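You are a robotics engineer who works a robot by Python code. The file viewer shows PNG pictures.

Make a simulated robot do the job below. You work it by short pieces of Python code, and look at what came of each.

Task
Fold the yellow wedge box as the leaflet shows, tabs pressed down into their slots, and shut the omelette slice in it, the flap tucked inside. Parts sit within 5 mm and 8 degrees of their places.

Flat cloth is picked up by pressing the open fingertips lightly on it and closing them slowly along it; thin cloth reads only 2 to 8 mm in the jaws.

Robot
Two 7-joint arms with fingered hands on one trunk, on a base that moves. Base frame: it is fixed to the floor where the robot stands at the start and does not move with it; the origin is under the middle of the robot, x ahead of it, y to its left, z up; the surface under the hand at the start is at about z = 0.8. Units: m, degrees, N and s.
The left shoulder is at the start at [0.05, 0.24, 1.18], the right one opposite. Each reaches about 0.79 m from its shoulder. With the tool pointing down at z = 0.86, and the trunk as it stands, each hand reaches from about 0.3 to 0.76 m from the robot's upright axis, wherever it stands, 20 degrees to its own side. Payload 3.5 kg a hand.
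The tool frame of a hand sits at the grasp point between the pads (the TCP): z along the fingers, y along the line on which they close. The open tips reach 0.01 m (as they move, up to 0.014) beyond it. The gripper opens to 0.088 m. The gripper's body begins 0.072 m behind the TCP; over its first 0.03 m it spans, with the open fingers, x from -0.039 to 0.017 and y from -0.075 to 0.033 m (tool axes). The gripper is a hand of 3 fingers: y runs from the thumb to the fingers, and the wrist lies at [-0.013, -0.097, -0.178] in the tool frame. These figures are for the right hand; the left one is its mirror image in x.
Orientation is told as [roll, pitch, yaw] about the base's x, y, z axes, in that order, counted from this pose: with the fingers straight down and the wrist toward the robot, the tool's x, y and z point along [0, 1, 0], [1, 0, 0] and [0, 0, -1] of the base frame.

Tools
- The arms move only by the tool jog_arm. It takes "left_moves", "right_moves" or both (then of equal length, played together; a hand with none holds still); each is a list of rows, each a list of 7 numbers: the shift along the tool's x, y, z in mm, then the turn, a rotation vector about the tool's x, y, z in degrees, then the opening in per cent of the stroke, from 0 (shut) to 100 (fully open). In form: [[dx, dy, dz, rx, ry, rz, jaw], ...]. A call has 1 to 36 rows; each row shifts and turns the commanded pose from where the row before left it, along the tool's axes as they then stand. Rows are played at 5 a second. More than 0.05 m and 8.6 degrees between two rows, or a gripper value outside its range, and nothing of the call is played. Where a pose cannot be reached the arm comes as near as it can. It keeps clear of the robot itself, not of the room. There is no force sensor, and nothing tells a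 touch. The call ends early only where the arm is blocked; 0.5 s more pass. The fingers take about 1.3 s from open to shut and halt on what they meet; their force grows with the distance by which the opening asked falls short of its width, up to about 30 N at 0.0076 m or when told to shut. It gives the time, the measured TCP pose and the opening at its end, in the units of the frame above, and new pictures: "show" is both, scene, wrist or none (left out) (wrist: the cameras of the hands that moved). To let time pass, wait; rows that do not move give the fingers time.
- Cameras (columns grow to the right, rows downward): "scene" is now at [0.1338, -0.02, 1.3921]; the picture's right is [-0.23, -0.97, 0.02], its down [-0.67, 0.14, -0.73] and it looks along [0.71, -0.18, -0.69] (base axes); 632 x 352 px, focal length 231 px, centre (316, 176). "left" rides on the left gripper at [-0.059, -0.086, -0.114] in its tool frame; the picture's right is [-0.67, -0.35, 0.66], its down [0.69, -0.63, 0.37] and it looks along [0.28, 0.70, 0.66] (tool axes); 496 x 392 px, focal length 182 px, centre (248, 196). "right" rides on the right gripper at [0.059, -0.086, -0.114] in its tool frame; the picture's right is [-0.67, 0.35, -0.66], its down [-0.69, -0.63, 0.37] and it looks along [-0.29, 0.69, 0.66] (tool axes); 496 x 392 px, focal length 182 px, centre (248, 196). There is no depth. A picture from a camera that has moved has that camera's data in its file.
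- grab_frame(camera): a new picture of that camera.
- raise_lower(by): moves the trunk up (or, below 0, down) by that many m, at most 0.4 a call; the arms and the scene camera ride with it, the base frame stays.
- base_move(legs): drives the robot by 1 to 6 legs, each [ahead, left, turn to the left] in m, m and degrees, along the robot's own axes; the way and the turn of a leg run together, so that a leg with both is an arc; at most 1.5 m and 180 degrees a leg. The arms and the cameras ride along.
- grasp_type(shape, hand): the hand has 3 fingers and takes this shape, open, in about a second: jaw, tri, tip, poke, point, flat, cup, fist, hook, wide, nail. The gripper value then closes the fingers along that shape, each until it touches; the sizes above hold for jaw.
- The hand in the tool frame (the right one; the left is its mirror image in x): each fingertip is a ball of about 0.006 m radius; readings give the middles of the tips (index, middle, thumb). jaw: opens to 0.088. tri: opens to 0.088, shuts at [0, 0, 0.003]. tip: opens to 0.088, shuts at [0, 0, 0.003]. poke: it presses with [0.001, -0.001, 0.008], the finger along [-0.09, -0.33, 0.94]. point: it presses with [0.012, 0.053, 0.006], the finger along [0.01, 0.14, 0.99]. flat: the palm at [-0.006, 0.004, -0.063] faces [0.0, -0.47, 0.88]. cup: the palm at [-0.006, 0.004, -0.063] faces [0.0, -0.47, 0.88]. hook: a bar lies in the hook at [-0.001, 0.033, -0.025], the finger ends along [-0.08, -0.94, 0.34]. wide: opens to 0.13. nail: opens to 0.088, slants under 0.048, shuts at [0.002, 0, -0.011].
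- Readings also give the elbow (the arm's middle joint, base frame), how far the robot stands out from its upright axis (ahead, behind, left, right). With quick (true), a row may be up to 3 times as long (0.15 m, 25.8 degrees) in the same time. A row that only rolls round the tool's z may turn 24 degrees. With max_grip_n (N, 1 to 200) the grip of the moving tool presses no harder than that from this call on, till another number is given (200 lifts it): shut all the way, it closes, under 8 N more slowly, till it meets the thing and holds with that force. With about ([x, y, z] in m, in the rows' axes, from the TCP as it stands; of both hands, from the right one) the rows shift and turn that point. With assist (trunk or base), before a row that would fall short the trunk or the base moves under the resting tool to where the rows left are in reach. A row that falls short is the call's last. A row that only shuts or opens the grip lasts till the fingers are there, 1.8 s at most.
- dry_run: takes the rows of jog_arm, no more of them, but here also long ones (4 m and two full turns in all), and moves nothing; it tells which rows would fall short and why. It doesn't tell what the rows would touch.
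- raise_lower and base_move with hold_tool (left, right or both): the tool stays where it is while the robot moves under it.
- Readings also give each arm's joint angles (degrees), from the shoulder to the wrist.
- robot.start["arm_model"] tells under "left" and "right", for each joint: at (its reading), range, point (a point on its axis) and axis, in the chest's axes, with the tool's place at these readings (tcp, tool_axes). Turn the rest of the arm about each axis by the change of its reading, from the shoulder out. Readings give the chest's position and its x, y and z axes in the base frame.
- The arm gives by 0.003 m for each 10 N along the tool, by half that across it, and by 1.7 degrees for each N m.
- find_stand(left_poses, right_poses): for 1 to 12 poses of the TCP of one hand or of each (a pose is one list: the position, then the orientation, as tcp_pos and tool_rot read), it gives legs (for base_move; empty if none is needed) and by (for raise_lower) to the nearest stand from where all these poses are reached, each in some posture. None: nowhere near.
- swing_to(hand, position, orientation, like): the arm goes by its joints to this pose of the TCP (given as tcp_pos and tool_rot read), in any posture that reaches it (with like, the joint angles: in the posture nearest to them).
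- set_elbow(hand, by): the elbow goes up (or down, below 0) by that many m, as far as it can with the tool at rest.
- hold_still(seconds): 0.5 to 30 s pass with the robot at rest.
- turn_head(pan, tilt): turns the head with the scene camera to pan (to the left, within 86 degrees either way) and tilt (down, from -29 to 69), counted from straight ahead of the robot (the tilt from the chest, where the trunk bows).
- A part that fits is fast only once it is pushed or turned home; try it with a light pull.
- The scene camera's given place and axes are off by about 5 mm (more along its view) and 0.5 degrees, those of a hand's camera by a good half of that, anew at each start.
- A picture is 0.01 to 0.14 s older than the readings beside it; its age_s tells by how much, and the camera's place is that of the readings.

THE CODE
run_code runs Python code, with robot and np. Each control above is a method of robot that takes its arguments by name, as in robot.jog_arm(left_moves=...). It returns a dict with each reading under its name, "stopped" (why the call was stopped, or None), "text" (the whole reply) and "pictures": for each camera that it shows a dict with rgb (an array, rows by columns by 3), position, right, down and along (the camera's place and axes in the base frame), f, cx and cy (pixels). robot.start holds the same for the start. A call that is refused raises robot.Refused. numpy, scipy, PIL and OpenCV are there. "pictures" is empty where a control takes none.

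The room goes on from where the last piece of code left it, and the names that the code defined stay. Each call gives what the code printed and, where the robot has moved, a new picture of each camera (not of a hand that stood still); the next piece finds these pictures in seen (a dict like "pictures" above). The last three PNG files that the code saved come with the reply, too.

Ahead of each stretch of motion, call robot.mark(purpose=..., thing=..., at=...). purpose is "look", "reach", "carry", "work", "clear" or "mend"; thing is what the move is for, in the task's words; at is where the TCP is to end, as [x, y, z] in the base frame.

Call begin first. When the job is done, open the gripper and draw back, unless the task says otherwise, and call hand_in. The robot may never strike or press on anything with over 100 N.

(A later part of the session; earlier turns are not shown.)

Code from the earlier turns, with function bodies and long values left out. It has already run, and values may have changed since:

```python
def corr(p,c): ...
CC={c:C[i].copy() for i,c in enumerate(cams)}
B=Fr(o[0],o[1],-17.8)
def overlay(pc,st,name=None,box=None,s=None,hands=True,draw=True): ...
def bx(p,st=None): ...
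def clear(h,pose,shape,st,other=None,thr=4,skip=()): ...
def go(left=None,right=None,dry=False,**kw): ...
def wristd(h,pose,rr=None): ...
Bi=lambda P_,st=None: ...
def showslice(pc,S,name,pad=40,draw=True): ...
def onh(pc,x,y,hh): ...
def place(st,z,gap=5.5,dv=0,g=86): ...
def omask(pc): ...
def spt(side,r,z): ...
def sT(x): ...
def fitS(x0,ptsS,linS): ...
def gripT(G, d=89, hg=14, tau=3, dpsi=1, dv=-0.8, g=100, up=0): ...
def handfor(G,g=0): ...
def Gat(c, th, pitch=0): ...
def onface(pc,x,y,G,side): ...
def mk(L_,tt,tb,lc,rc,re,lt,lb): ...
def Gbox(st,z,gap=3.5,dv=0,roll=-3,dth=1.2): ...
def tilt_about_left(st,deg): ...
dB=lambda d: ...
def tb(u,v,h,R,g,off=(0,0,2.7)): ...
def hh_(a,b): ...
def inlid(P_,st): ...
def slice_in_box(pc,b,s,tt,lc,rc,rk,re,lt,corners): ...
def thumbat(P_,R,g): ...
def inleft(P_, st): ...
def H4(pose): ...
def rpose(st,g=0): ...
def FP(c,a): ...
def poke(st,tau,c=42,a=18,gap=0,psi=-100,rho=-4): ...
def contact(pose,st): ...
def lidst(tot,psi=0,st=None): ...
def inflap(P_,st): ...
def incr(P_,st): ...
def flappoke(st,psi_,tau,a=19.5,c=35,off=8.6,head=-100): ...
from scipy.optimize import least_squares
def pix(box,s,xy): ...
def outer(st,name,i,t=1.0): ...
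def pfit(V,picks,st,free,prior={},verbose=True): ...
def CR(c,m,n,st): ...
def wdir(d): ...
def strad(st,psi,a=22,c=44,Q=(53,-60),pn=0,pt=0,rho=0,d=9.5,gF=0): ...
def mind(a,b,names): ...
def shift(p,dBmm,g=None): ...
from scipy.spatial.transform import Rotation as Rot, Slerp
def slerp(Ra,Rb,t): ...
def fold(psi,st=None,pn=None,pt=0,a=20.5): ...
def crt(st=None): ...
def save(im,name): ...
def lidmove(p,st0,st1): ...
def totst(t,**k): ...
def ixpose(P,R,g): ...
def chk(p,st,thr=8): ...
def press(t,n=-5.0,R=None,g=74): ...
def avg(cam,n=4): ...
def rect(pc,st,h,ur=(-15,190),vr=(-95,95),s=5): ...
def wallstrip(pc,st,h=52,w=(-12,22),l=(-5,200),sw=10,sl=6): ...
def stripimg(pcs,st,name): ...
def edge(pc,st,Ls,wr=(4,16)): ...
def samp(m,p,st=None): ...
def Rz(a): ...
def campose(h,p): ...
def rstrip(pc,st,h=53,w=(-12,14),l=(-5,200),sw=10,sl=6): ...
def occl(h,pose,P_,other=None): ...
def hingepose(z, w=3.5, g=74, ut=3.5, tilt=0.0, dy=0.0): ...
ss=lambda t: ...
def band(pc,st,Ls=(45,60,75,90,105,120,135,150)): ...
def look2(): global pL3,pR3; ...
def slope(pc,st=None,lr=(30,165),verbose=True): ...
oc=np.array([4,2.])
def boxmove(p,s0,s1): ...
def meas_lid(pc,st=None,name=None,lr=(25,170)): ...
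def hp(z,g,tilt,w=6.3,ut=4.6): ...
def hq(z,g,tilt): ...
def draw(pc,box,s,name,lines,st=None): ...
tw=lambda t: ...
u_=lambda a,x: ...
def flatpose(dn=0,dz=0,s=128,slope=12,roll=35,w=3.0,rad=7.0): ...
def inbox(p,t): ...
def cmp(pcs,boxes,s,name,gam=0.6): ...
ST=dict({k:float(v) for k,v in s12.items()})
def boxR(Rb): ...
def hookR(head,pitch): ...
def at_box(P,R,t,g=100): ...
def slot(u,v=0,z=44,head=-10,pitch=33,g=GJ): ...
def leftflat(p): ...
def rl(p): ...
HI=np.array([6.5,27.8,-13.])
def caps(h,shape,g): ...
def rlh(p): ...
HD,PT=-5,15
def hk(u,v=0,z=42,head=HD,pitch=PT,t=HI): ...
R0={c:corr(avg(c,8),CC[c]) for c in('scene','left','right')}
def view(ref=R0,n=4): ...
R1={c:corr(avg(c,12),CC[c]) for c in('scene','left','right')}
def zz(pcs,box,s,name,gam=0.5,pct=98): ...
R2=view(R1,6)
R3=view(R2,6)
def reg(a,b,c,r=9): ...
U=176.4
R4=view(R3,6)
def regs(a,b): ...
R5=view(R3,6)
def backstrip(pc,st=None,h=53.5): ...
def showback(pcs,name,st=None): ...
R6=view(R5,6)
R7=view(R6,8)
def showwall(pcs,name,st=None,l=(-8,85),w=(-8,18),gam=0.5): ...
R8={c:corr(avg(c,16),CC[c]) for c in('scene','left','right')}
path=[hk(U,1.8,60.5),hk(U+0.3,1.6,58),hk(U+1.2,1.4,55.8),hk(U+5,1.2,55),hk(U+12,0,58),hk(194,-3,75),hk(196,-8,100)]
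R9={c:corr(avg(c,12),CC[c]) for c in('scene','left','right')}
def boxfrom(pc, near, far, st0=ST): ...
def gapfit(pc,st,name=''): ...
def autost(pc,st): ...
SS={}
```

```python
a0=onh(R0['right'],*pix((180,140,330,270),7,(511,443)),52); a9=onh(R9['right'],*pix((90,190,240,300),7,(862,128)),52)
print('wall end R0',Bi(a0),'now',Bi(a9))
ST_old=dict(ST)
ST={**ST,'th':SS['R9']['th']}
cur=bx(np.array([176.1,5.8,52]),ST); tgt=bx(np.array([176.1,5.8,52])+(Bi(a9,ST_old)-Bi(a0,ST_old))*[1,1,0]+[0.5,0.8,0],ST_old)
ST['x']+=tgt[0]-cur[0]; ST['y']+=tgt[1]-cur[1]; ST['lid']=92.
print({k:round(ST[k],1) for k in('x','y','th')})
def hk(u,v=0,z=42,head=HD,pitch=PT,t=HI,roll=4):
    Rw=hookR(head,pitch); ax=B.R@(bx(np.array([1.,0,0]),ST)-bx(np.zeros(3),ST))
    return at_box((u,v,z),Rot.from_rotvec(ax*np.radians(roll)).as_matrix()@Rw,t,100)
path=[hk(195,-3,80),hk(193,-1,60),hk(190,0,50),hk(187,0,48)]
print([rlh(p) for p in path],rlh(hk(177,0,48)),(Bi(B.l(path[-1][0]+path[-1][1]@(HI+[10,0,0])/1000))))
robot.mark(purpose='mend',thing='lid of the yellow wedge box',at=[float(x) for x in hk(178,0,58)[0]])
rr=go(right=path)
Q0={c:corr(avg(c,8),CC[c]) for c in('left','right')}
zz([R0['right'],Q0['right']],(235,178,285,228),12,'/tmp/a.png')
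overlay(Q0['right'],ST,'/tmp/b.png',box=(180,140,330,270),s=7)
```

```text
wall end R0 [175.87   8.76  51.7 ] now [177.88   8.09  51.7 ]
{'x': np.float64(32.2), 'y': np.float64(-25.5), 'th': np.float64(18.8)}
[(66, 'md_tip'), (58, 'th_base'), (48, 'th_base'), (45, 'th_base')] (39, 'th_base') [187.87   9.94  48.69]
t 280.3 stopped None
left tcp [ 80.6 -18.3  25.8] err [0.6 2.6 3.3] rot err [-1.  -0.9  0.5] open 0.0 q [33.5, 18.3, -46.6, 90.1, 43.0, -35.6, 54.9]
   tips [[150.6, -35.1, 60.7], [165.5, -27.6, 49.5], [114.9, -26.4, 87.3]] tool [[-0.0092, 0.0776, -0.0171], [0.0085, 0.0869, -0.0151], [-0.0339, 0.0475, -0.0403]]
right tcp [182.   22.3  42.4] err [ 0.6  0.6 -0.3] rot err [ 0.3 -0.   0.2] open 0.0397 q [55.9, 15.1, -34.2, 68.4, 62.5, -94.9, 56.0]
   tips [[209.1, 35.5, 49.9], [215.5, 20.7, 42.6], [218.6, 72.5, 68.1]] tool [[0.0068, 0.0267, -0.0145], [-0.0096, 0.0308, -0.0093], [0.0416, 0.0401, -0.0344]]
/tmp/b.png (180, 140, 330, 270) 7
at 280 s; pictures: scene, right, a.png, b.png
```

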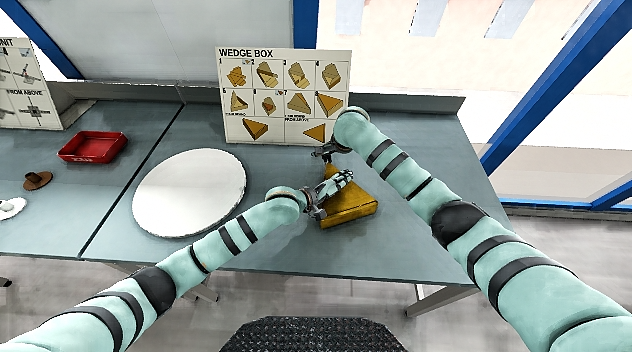

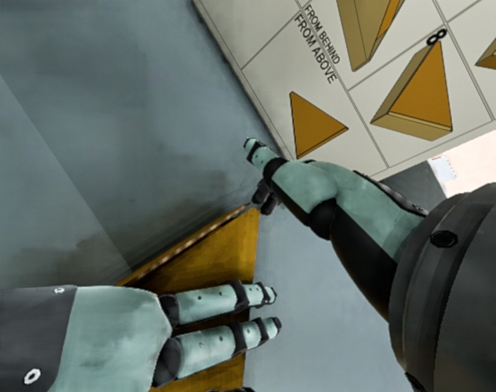

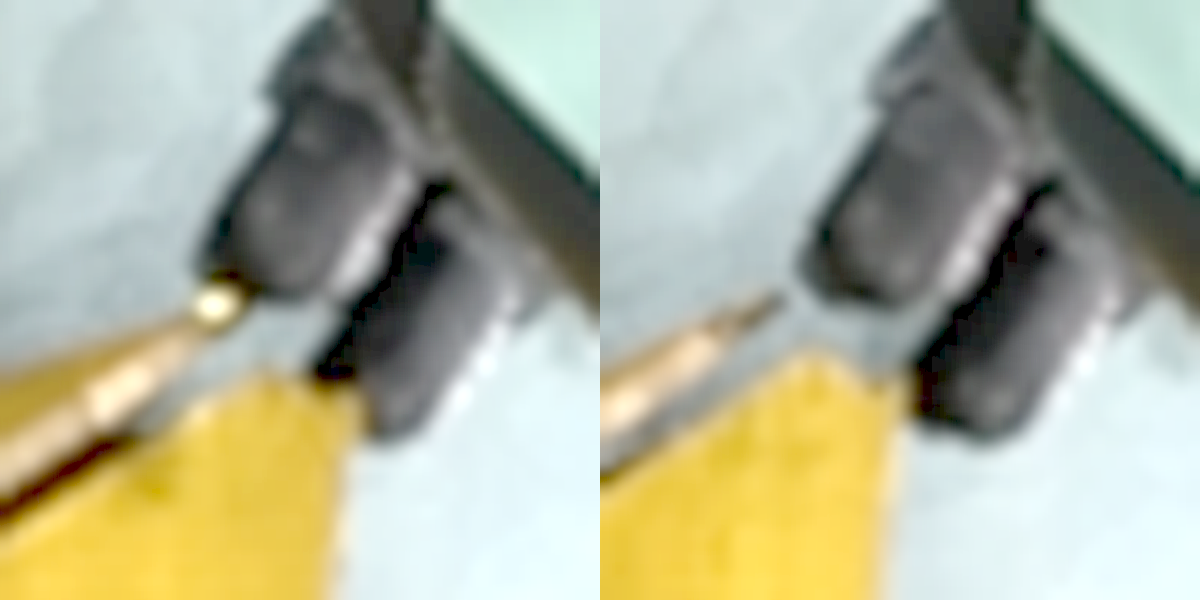

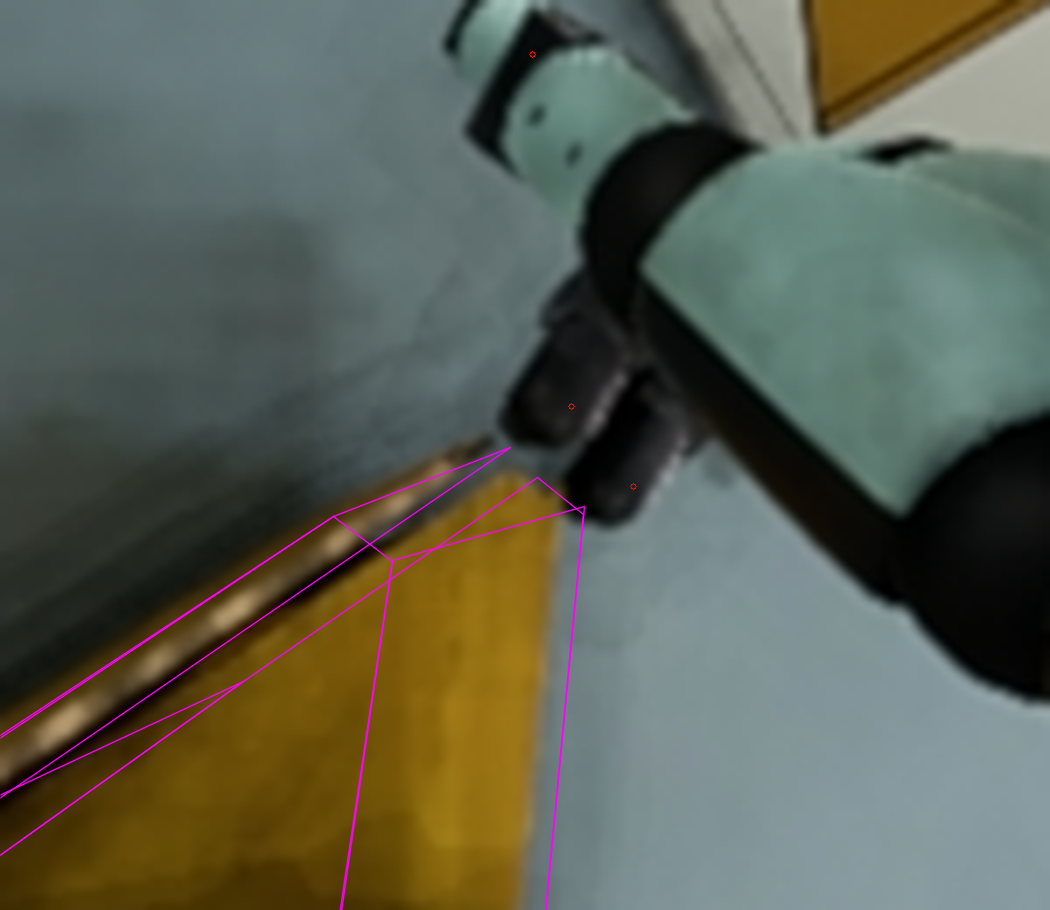

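```python
bxz=(235,178,285,228)
F2=[(212,272),(308,322),(200,215)]; FQ=[(210,350),(305,385),(185,297)]
Pq=np.array([Bi(onh(Q0['right'],*pix(bxz,12,f),52.5)) for f in FQ]); P2=np.array([Bi(onh(R2['right'],*pix(bxz,12,f),52.5)) for f in F2])
def tipfrom(pc):
    Rc=np.c_[pc['right'],pc['down'],pc['along']]; c0=campose('right',[np.zeros(3),np.eye(3),0]); Rt=Rc@np.linalg.inv(np.c_[c0['right'],c0['down'],c0['along']])
    return Bi(B.l(np.array(pc['position'])+Rt@(HI/1000-c0['position'])))
t2,tq=tipfrom(R2['right']),tipfrom(Q0['right'])
print(t2,tq); print('rel R2',P2-t2); print('rel Q0',Pq-tq)
need=((Pq-tq)-(P2-t2)).mean(0); print('move',need,'-> target',np.array([187.6,0.4,47.7])+need)
```

```text
[177.35   1.27  50.15] [188.68   2.91  44.45]
rel R2 [[-7.76  3.    2.05]
 [-5.08 -5.42  2.05]
 [-5.08  6.15  2.05]]
rel Q0 [[-15.38   2.57   7.75]
 [-12.87  -4.73   7.75]
 [-13.44   5.99   7.75]]
move [-7.92  0.04  5.69] -> target [179.68   0.44  53.39]
at 280 s; pictures: none, as the robot has not moved
```

```python
Vv=0.9
rr=go(right=[hk(182,Vv,48.5),hk(179.3,Vv,50.5),hk(178.8,Vv,53.5),hk(178.2,Vv,56),hk(178.2,Vv,58),hk(178.2,Vv+0.3,59.5)])
def chk(prev,name):
    Q={c:corr(avg(c,8),CC[c]) for c in('left','right')}
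    s=autost(Q['left'],SS['R9']); SS[name]=s; gapfit(Q['left'],s,name+' th %.1f'%s['th'])
    cmp([prev['left'],Q['left']],[(160,160,360,392)],3,'/tmp/a.png',gam=0.55)
    zz([R6['right'],Q['right']],(235,178,285,228),12,'/tmp/b.png')
    return Q
Q1=chk(Q0,'Q1')
```

```text
t 281.7 stopped None
left tcp [ 80.  -18.4  25.8] err [-0.   2.5  3.3] rot err [-1.  -0.9  0.5] open 0.0 q [33.5, 18.2, -46.6, 90.1, 43.1, -35.6, 54.9]
   tips [[150.0, -35.2, 60.7], [167.1, -27.7, 50.5], [114.3, -26.5, 87.3]] tool [[-0.0092, 0.0776, -0.0171], [0.0086, 0.0892, -0.0159], [-0.0339, 0.0475, -0.0403]]
right tcp [171.6  20.9  53.9] err [-1.   0.9 -0.3] rot err [ 0.2 -0.1  0.4] open 0.0399 q [54.9, 16.1, -33.7, 73.0, 64.1, -98.9, 59.0]
   tips [[200.3, 34.6, 60.5], [205.1, 19.4, 54.1], [208.1, 71.2, 79.5]] tool [[0.0067, 0.0285, -0.0141], [-0.0096, 0.0308, -0.0093], [0.0416, 0.0401, -0.0344]]
Q1 th 18.8 cam [-17.  97. 130.] strip [-0.001, 5.5316] gap at 66/0/-66 [1.8, 2.5, 3.19] k 0.343 slope -0.0106 delta if parallel 2.05
at 282 s; pictures: scene, right, a.png, b.png
```

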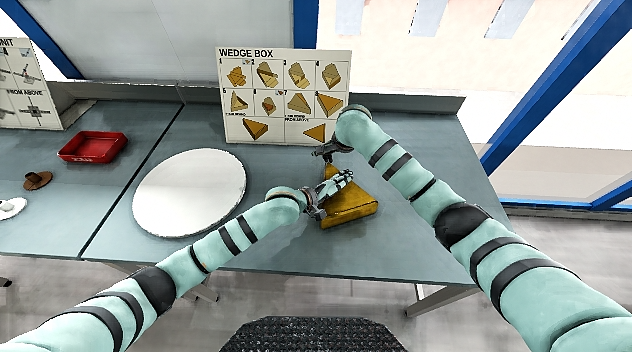

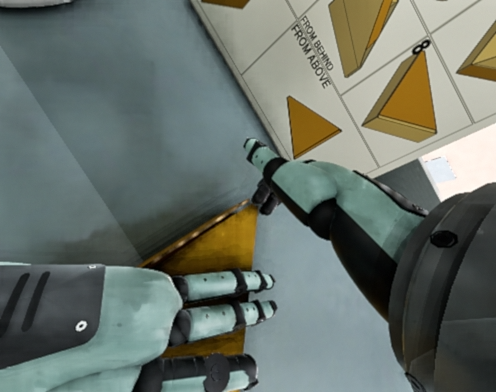

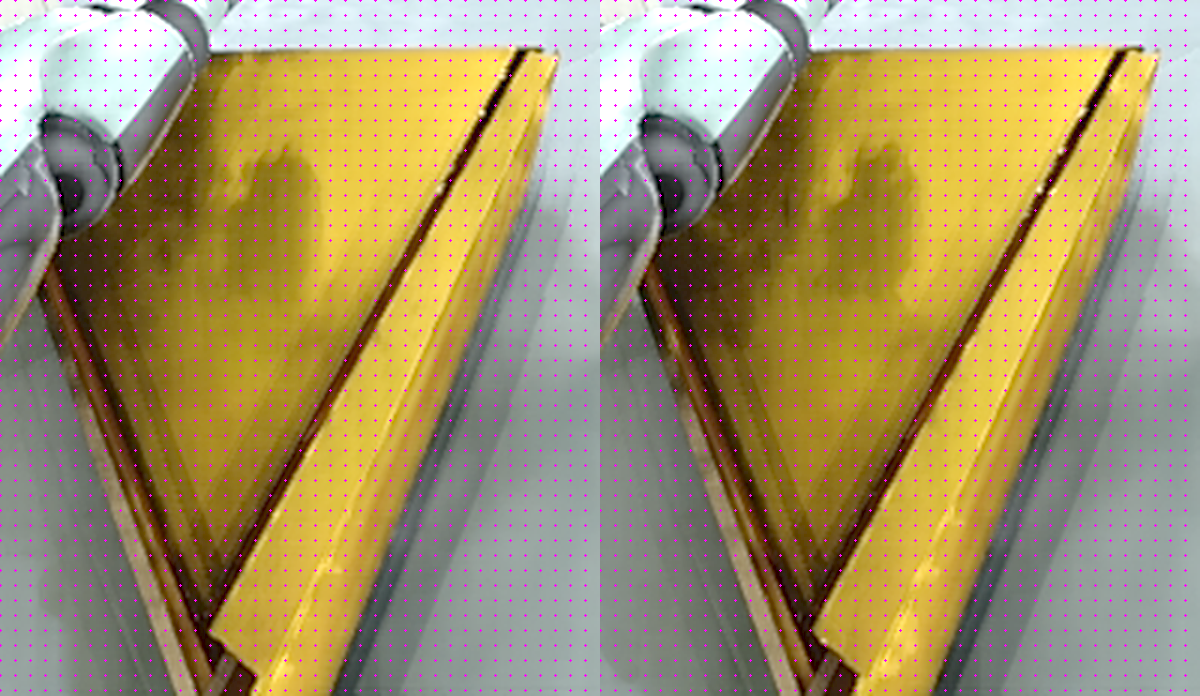

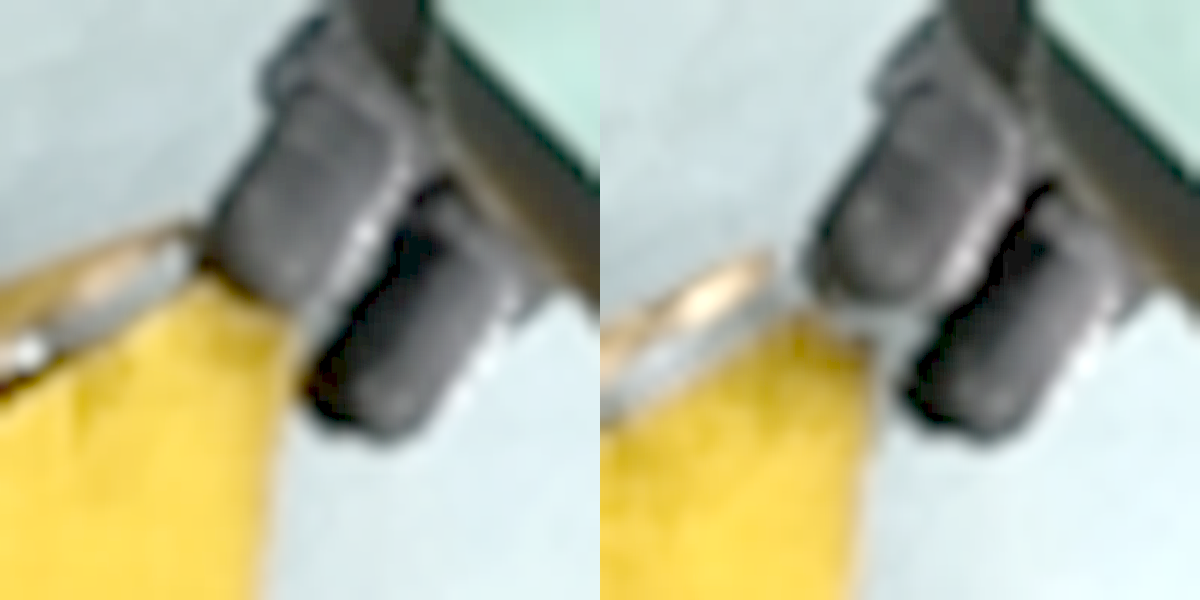

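```python
def rel(pc,F,h=52.5): return np.array([Bi(onh(pc,*pix(bxz,12,f),h)) for f in F])-tipfrom(pc)
rq=rel(Q1['right'],[(203,312),(273,342),(172,250)]); print(rq, tipfrom(Q1['right']))
print('R2',rel(R2['right'],F2)); print('R1',rel(R1['right'],[(255,255),(350,292),(245,192)]))
print('R0',rel(R0['right'],[(265,375),(360,400),(220,295)]),tipfrom(R0['right']))
print('R3',rel(R3['right'],[(212,278),(308,322),(200,215)]),tipfrom(R3['right']))
print('R4',rel(R4['right'],[(205,275),(305,320),(190,212)]),tipfrom(R4['right']))
zz([R2['right'],R3['right'],Q1['right']],(240,185,275,220),12,'/tmp/a.png',gam=0.4)
print(reg(Q0['left'],Q1['left'],(231,371)),reg(Q0['left'],Q1['left'],(336,178)),reg(Q0['left'],Q1['left'],(76,89)))
```

```text
[[-6.57 -0.28 -4.99]
 [-4.77 -6.34 -4.99]
 [-4.17  4.26 -4.99]] [179.71   3.76  57.19]
R2 [[-7.76  3.    2.05]
 [-5.08 -5.42  2.05]
 [-5.08  6.15  2.05]]
R1 [[-7.02  2.81  6.51]
 [-3.6  -4.88  6.51]
 [-3.92  6.01  6.51]]
R0 [[-16.78   0.06  12.46]
 [-13.02  -6.84  12.46]
 [-14.85   5.81  12.46]] [188.42   2.96  39.74]
R3 [[-6.61  1.74 -0.41]
 [-3.53 -6.59 -0.41]
 [-3.53  5.22 -0.41]] [174.03   2.87  52.61]
R4 [[-7.04  2.45 -0.06]
 [-3.8  -6.13 -0.06]
 [-4.15  6.11 -0.06]] [173.68   2.69  52.26]
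[1.06 0.05] [-0.1  -0.06] [-0.21 -0.22]
at 282 s; pictures: a.png
```

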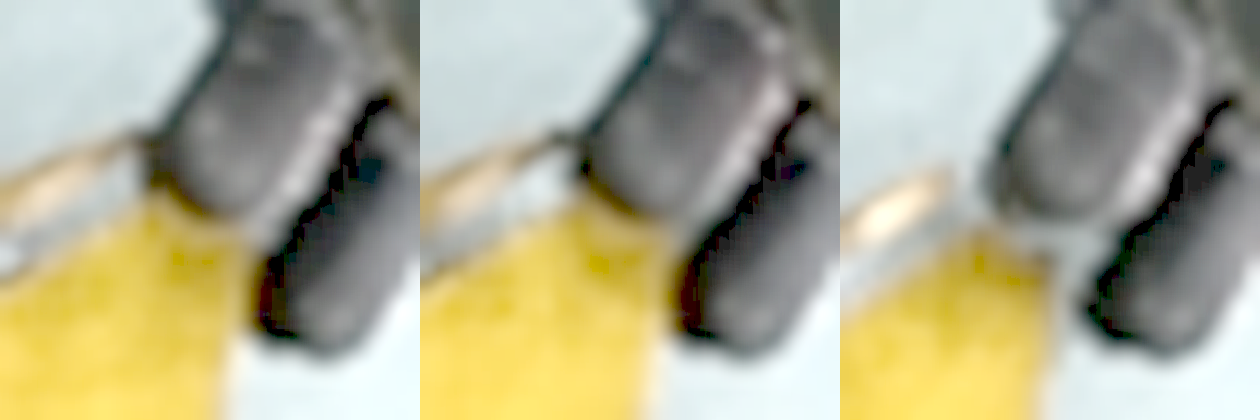

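```python
Vv=-0.7; U=177.3
rr=go(right=[hk(183,0,56),hk(184,Vv,47),hk(180,Vv,44.5),hk(U,Vv,45),hk(U,Vv,48),hk(U,Vv,51),hk(U,Vv,53.5),hk(U-0.3,Vv,56),hk(U-0.3,Vv,58)])
Q2=chk(Q1,'Q2')
print(reg(Q1['left'],Q2['left'],(232,371)),reg(Q1['left'],Q2['left'],(336,178)),reg(Q1['left'],Q2['left'],(76,89)))
```

```text
t 284.0 stopped None
left tcp [ 79.9 -18.7  25.7] err [-0.1  2.2  3.2] rot err [-1.  -0.9  0.3] open 0.0 q [33.5, 18.3, -46.7, 90.2, 43.1, -35.6, 54.8]
   tips [[149.8, -35.8, 60.6], [167.0, -28.4, 50.4], [114.2, -27.0, 87.2]] tool [[-0.0092, 0.0776, -0.0171], [0.0086, 0.0892, -0.0159], [-0.0339, 0.0475, -0.0403]]
right tcp [172.6  18.4  52.3] err [ 0.5  0.6 -0.4] rot err [0.2 0.  0.4] open 0.04 q [54.6, 16.3, -33.6, 73.2, 64.1, -98.9, 58.8]
   tips [[201.3, 32.1, 58.8], [206.1, 16.9, 52.4], [209.1, 68.7, 77.8]] tool [[0.0067, 0.0285, -0.0141], [-0.0096, 0.0308, -0.0093], [0.0416, 0.0401, -0.0344]]
Q2 th 18.8 cam [-17.  97. 130.] strip [-0.0008, 5.5313] gap at 66/0/-66 [1.83, 2.5, 3.17] k 0.341 slope -0.0102 delta if parallel 1.99
[0.17 0.46] [ 0.16 -0.14] [-0.96  0.13]
at 284 s; pictures: scene, a.png, b.png
```

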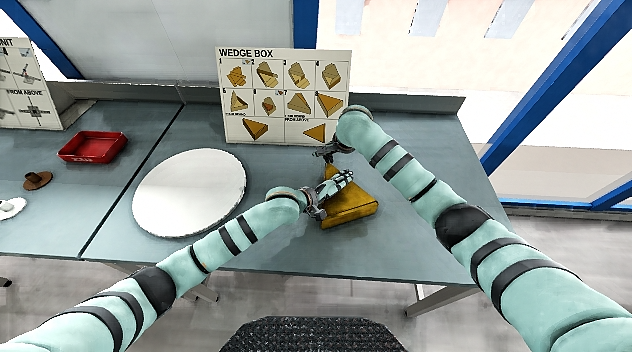

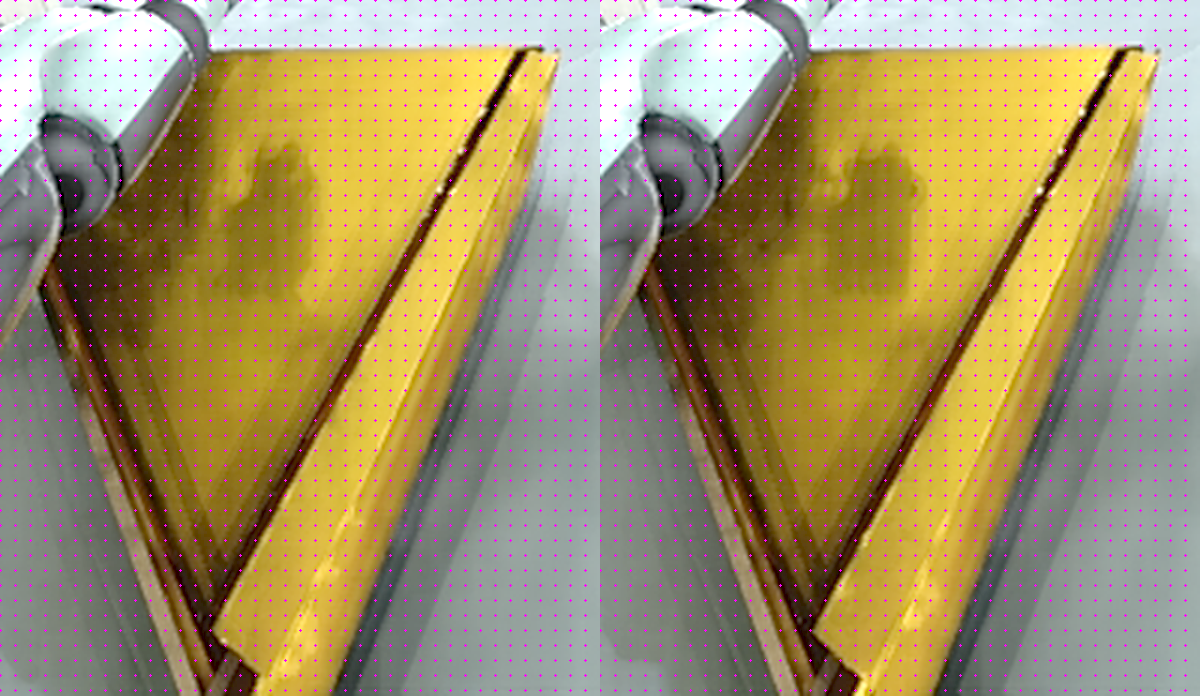

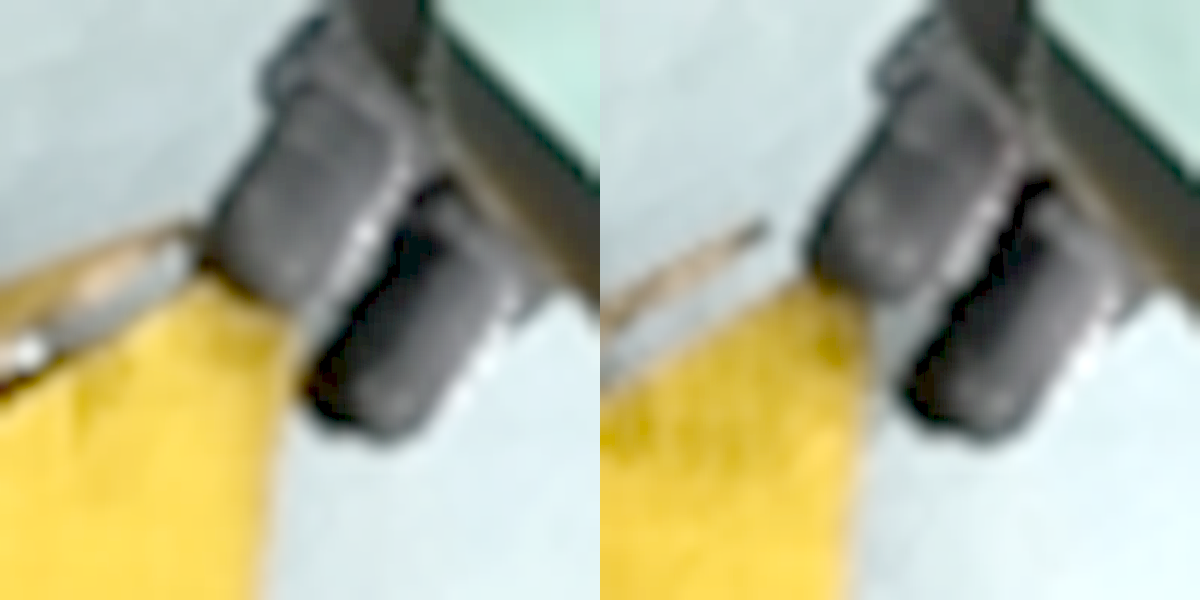

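```python
print(rel(Q2['right'],[(205,275),(270,310),(165,225)]),tipfrom(Q2['right']))
Vv=-0.2; U=176.0
h3=lambda u,v,z,p=25: hk(u,v,z,pitch=p,roll=3)
path=[h3(183,Vv,57,18),h3(184,Vv,50,23),h3(180,Vv,48),h3(U+0.7,Vv,49),h3(U,Vv,51),h3(U,Vv,53)]
print([round(wristd('right',p)) for p in path],clear('right',path[3],'hook',ST,thr=5))
rr=go(right=path)
Q3=chk(Q2,'Q3')
zz([R2['right'],Q3['right']],(235,178,285,228),12,'/tmp/b.png')
print(reg(Q2['left'],Q3['left'],(232,371)),reg(Q2['left'],Q3['left'],(336,178)),reg(Q2['left'],Q3['left'],(76,89)))
```

```text
[[-5.17  1.74 -2.97]
 [-3.95 -4.07 -2.97]
 [-4.06  6.37 -2.97]] [179.01   2.4   55.17]
[523, 541, 544, 541, 540, 539] {'ix_tip:lid': -4.1, 'ix_tip:wl': -0.9, 'ix_tip:wr': -1.2, 'md_tip:wr': 2.0}
t 285.7 stopped None
left tcp [ 79.9 -18.7  25.8] err [-0.1  2.2  3.3] rot err [-1.  -0.9  0.3] open 0.0 q [33.5, 18.3, -46.7, 90.2, 43.1, -35.6, 54.8]
   tips [[151.4, -35.3, 61.6], [167.0, -28.4, 50.5], [114.2, -27.0, 87.3]] tool [[-0.0089, 0.0791, -0.0182], [0.0086, 0.0892, -0.0159], [-0.0339, 0.0475, -0.0403]]
right tcp [171.5  18.8  52.9] err [ 0.9  1.3 -0.2] rot err [-0.  -0.2  0.2] open 0.04 q [60.9, 12.7, -32.7, 60.6, 71.3, -106.4, 58.0]
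   tips [[200.9, 32.7, 52.2], [204.7, 17.4, 47.8], [211.0, 70.8, 69.2]] tool [[0.0063, 0.0293, -0.0126], [-0.0096, 0.0308, -0.0093], [0.0416, 0.0401, -0.0344]]
Q3 th 18.8 cam [-17.  97. 130.] strip [-0.0007, 5.524] gap at 66/0/-66 [1.81, 2.49, 3.18] k 0.339 slope -0.0104 delta if parallel 2.04
[0.32 0.47] [0.09 0.09] [0.1  0.07]
at 286 s; pictures: scene, right, a.png, b.png
```

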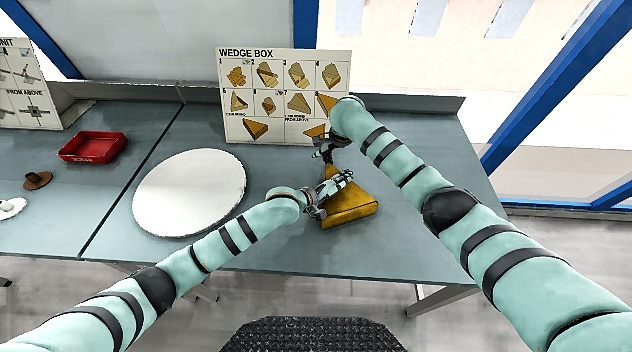

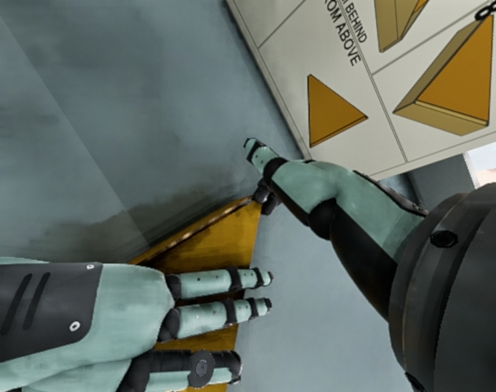

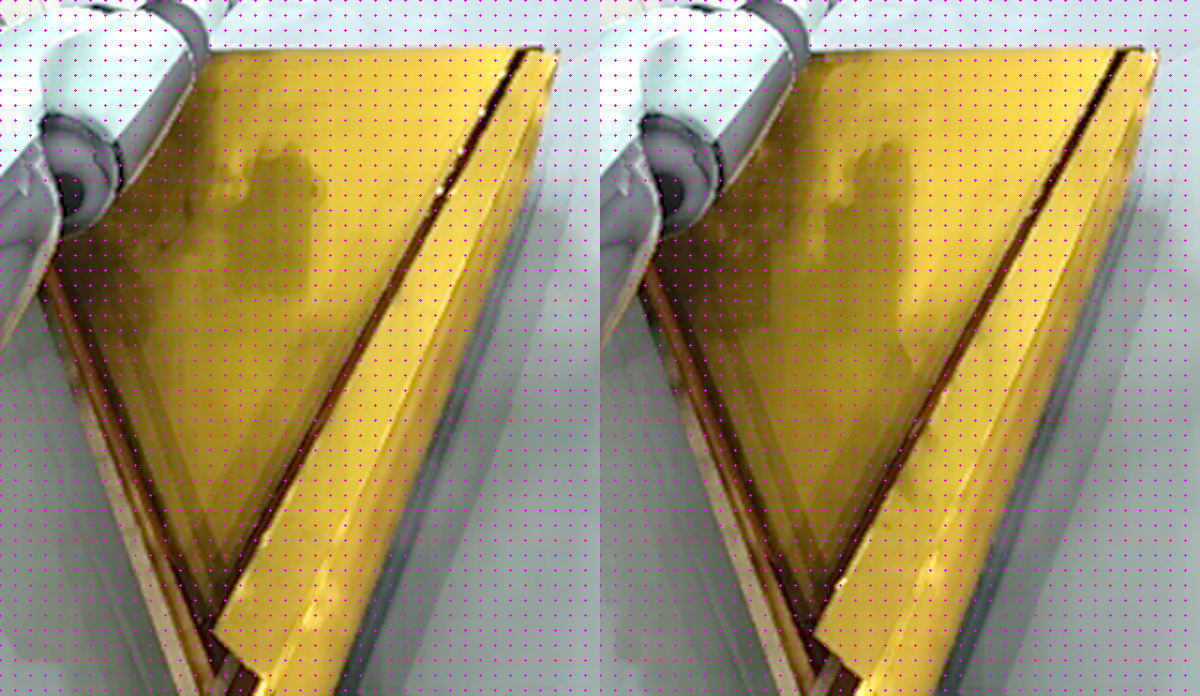

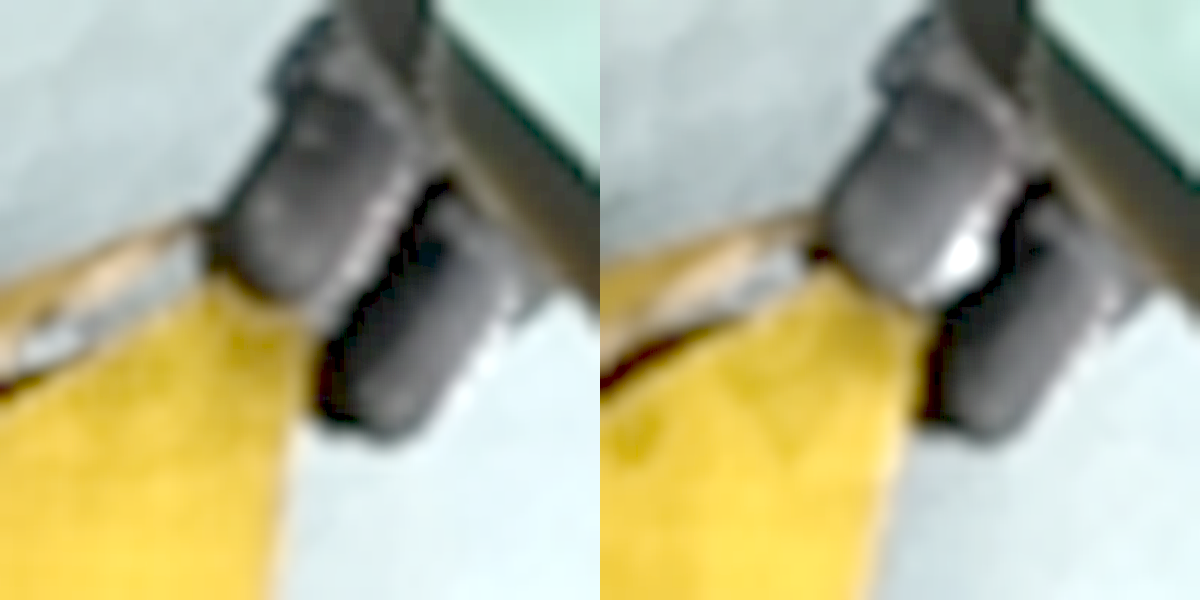

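```python
U=175.6
rr=go(right=[h3(U+0.2,Vv,54.3),h3(U,Vv,55.6),h3(U,Vv,57)])
Q4=chk(Q3,'Q4')
print(reg(Q3['left'],Q4['left'],(232,371)),reg(Q3['left'],Q4['left'],(336,178)),reg(Q3['left'],Q4['left'],(76,89)),reg(Q3['right'],Q4['right'],(258,210),7))
```

```text
t 286.6 stopped None
left tcp [ 78.3 -18.2  25.5] err [-1.7  2.7  3. ] rot err [-1.1 -1.   0.2] open 0.0 q [33.5, 18.3, -46.7, 90.2, 43.0, -35.6, 54.8]
   tips [[149.7, -34.8, 61.4], [163.9, -26.7, 49.9], [112.5, -26.4, 87.1]] tool [[-0.0089, 0.0791, -0.0182], [0.0092, 0.0874, -0.0164], [-0.0339, 0.0475, -0.0403]]
right tcp [170.4  18.2  55.2] err [ 0.2  0.9 -1.9] rot err [-0.  -0.2  0.2] open 0.04 q [60.7, 12.9, -32.6, 61.5, 71.8, -107.2, 58.6]
   tips [[200.3, 32.6, 56.0], [203.6, 16.9, 50.1], [209.9, 70.2, 71.5]] tool [[0.0067, 0.0292, -0.0142], [-0.0096, 0.0308, -0.0093], [0.0416, 0.0401, -0.0344]]
Q4 th 18.9 cam [-16.  97. 130.] strip [-0.0005, 5.5281] gap at 66/0/-66 [1.81, 2.56, 3.3] k 0.33 slope -0.0113 delta if parallel 2.28
[1.63 0.77] [ 0.65 -0.09] [-0.11  0.13] [-0.65 -0.14]
at 287 s; pictures: scene, a.png, b.png
```

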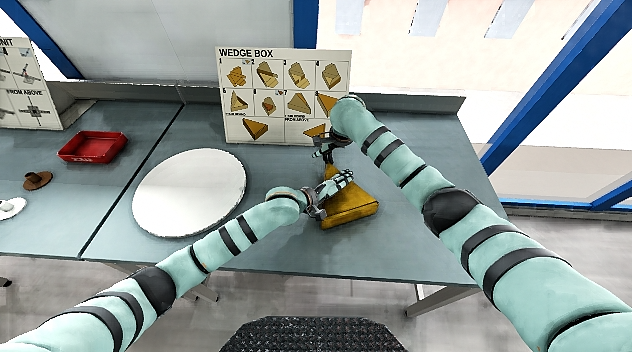

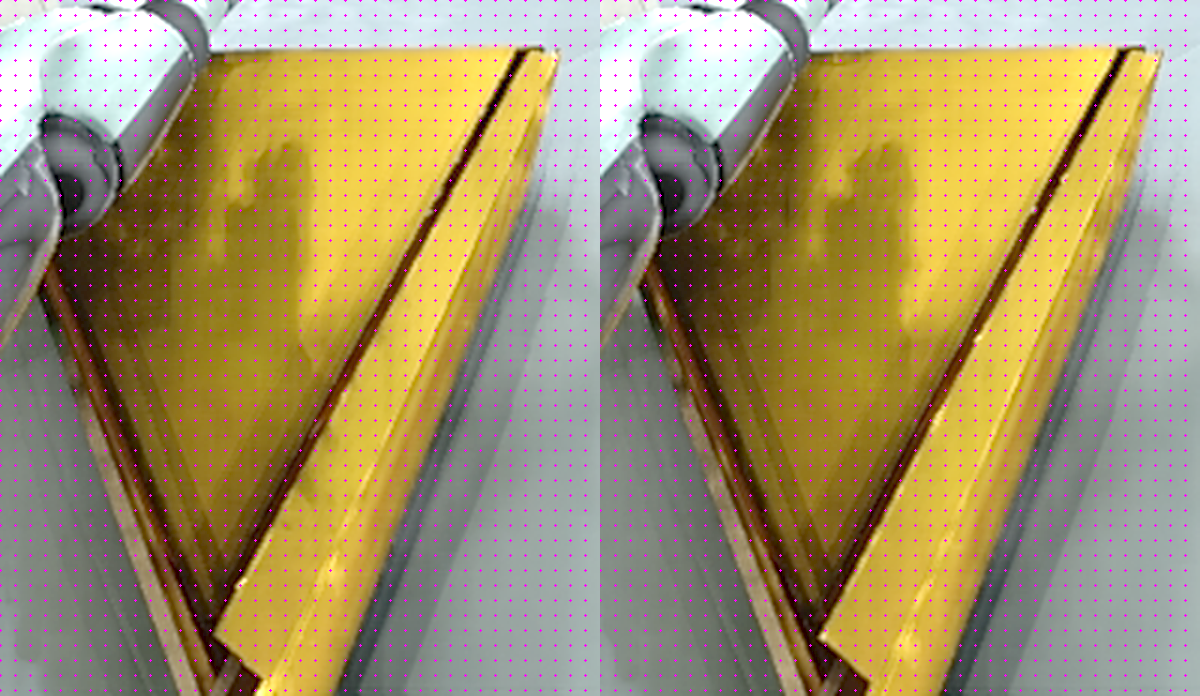

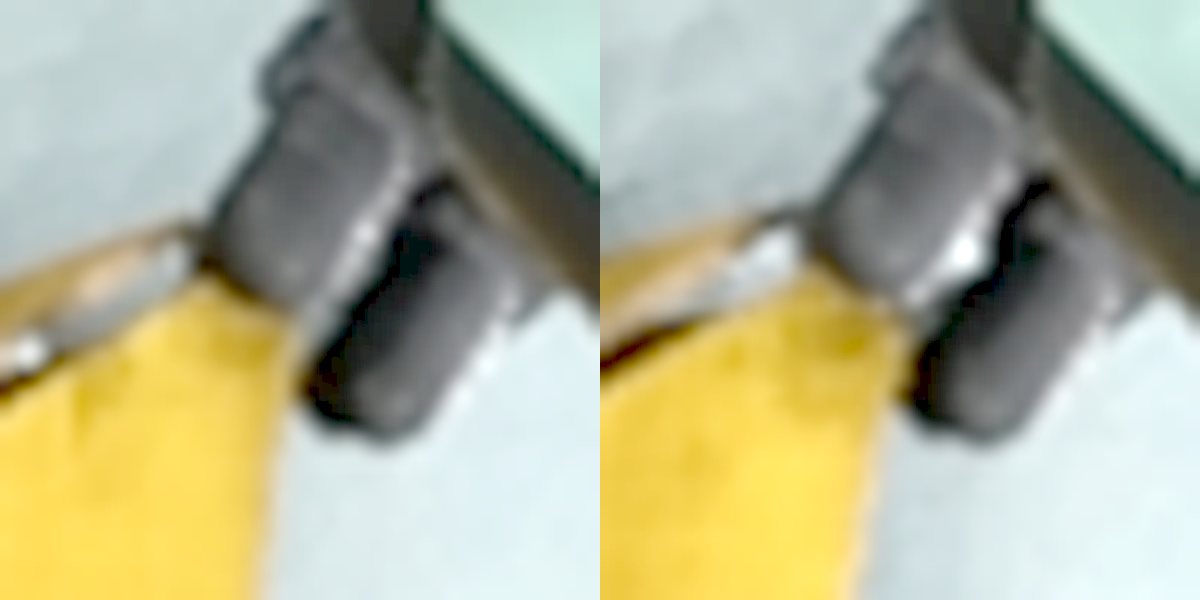

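```python
rr=go(right=[h3(U,Vv+0.2,58),h3(U,Vv+0.4,59)])
Q5=chk(Q4,'Q5')
```

```text
t 287.4 stopped None
left tcp [ 78.1 -18.4  25.7] err [-1.9  2.4  3.2] rot err [-1.1 -1.   0.2] open 0.0 q [33.4, 18.3, -46.6, 90.3, 42.9, -35.7, 54.8]
   tips [[149.5, -35.1, 61.6], [165.1, -27.6, 49.8], [112.3, -26.7, 87.3]] tool [[-0.0089, 0.0791, -0.0182], [0.0095, 0.0888, -0.0158], [-0.0339, 0.0475, -0.0403]]
right tcp [170.3  17.6  56. ] err [ 0.2 -0.2 -3.1] rot err [-0.   0.1  0.1] open 0.04 q [61.0, 12.8, -32.5, 61.4, 72.1, -107.7, 58.9]
   tips [[199.6, 32.2, 55.2], [203.5, 16.1, 50.7], [210.0, 69.4, 72.1]] tool [[0.0071, 0.0293, -0.0126], [-0.0096, 0.0308, -0.0093], [0.0416, 0.0401, -0.0344]]
Q5 th 19.0 cam [-16.  96. 130.] strip [-0.0004, 5.5281] gap at 66/0/-66 [1.86, 2.59, 3.32] k 0.328 slope -0.0111 delta if parallel 2.25
at 287 s; pictures: scene, a.png, b.png
```

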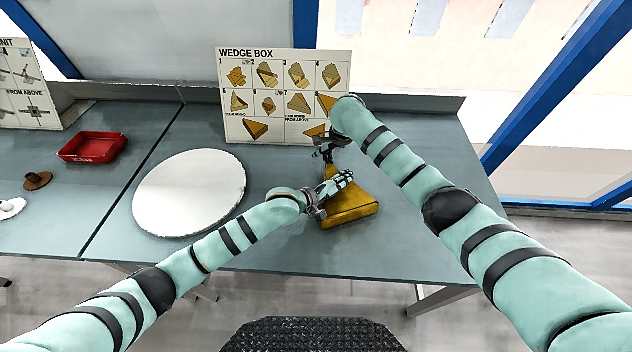

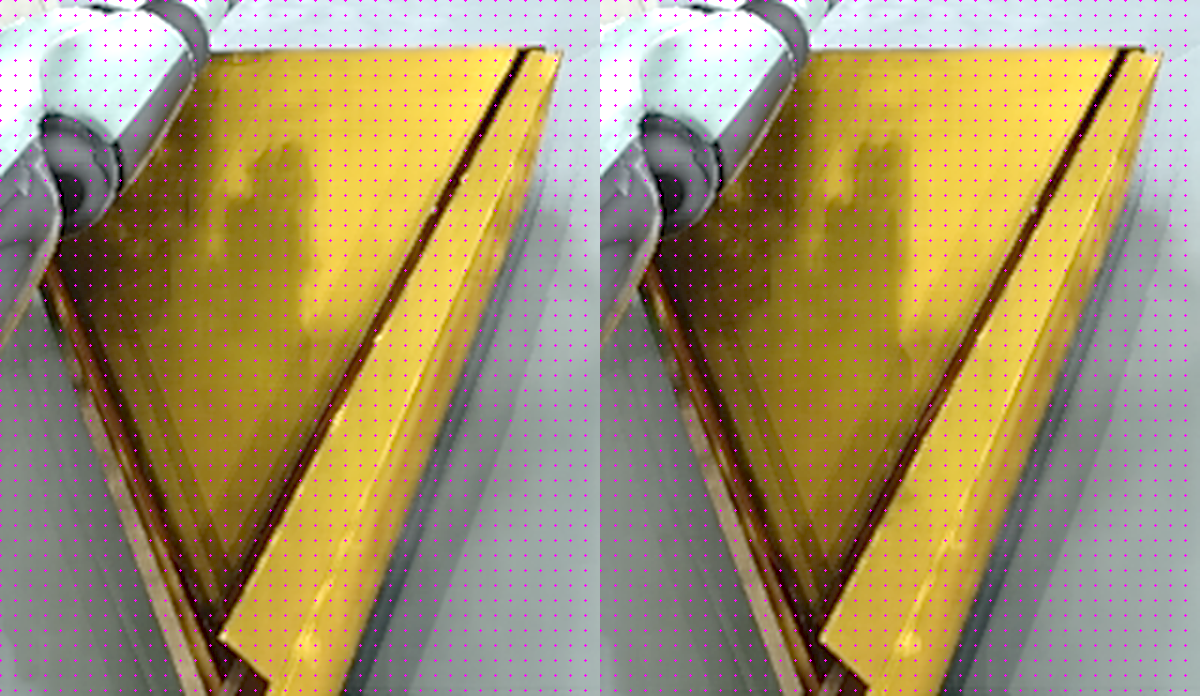

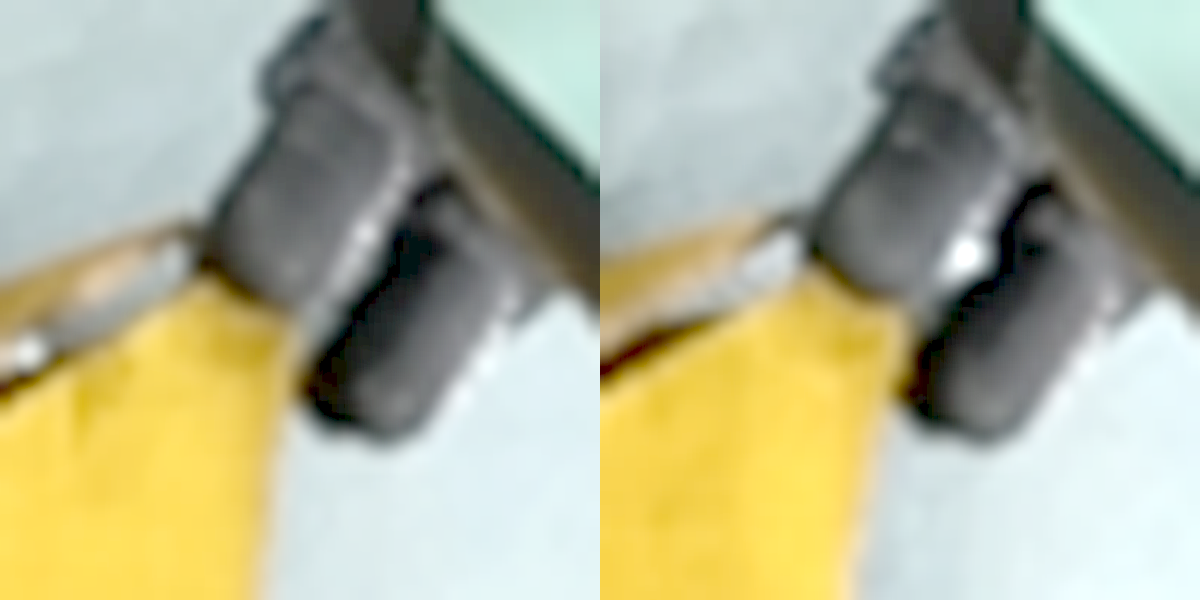

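```python
rr=go(right=[h3(U,Vv+0.7,60),h3(U,Vv+1.0,61)])
Q6=chk(Q5,'Q6')
```

```text
t 288.1 stopped None
left tcp [ 79.2 -17.8  28. ] err [-0.8  3.1  5.5] rot err [-1.1 -1.3  0.1] open 0.0 q [33.3, 18.2, -46.6, 90.4, 42.7, -35.6, 54.7]
   tips [[150.4, -34.5, 64.3], [165.6, -27.3, 54.5], [113.0, -26.1, 89.8]] tool [[-0.0089, 0.0791, -0.0182], [0.0079, 0.089, -0.017], [-0.0339, 0.0475, -0.0403]]
right tcp [169.   18.3  57.9] err [-0.9  0.  -3.2] rot err [-0.2  0.1  0.2] open 0.04 q [61.1, 12.9, -32.4, 61.7, 72.4, -108.3, 59.3]
   tips [[197.0, 32.6, 57.4], [202.2, 16.9, 52.6], [208.7, 70.3, 73.8]] tool [[0.0071, 0.028, -0.0124], [-0.0096, 0.0308, -0.0093], [0.0416, 0.0401, -0.0344]]
Q6 th 19.1 cam [-16.  97. 130.] strip [-0.0011, 5.546] gap at 66/0/-66 [2.03, 2.68, 3.33] k 0.327 slope -0.0098 delta if parallel 2.00
at 288 s; pictures: scene, a.png, b.png
```

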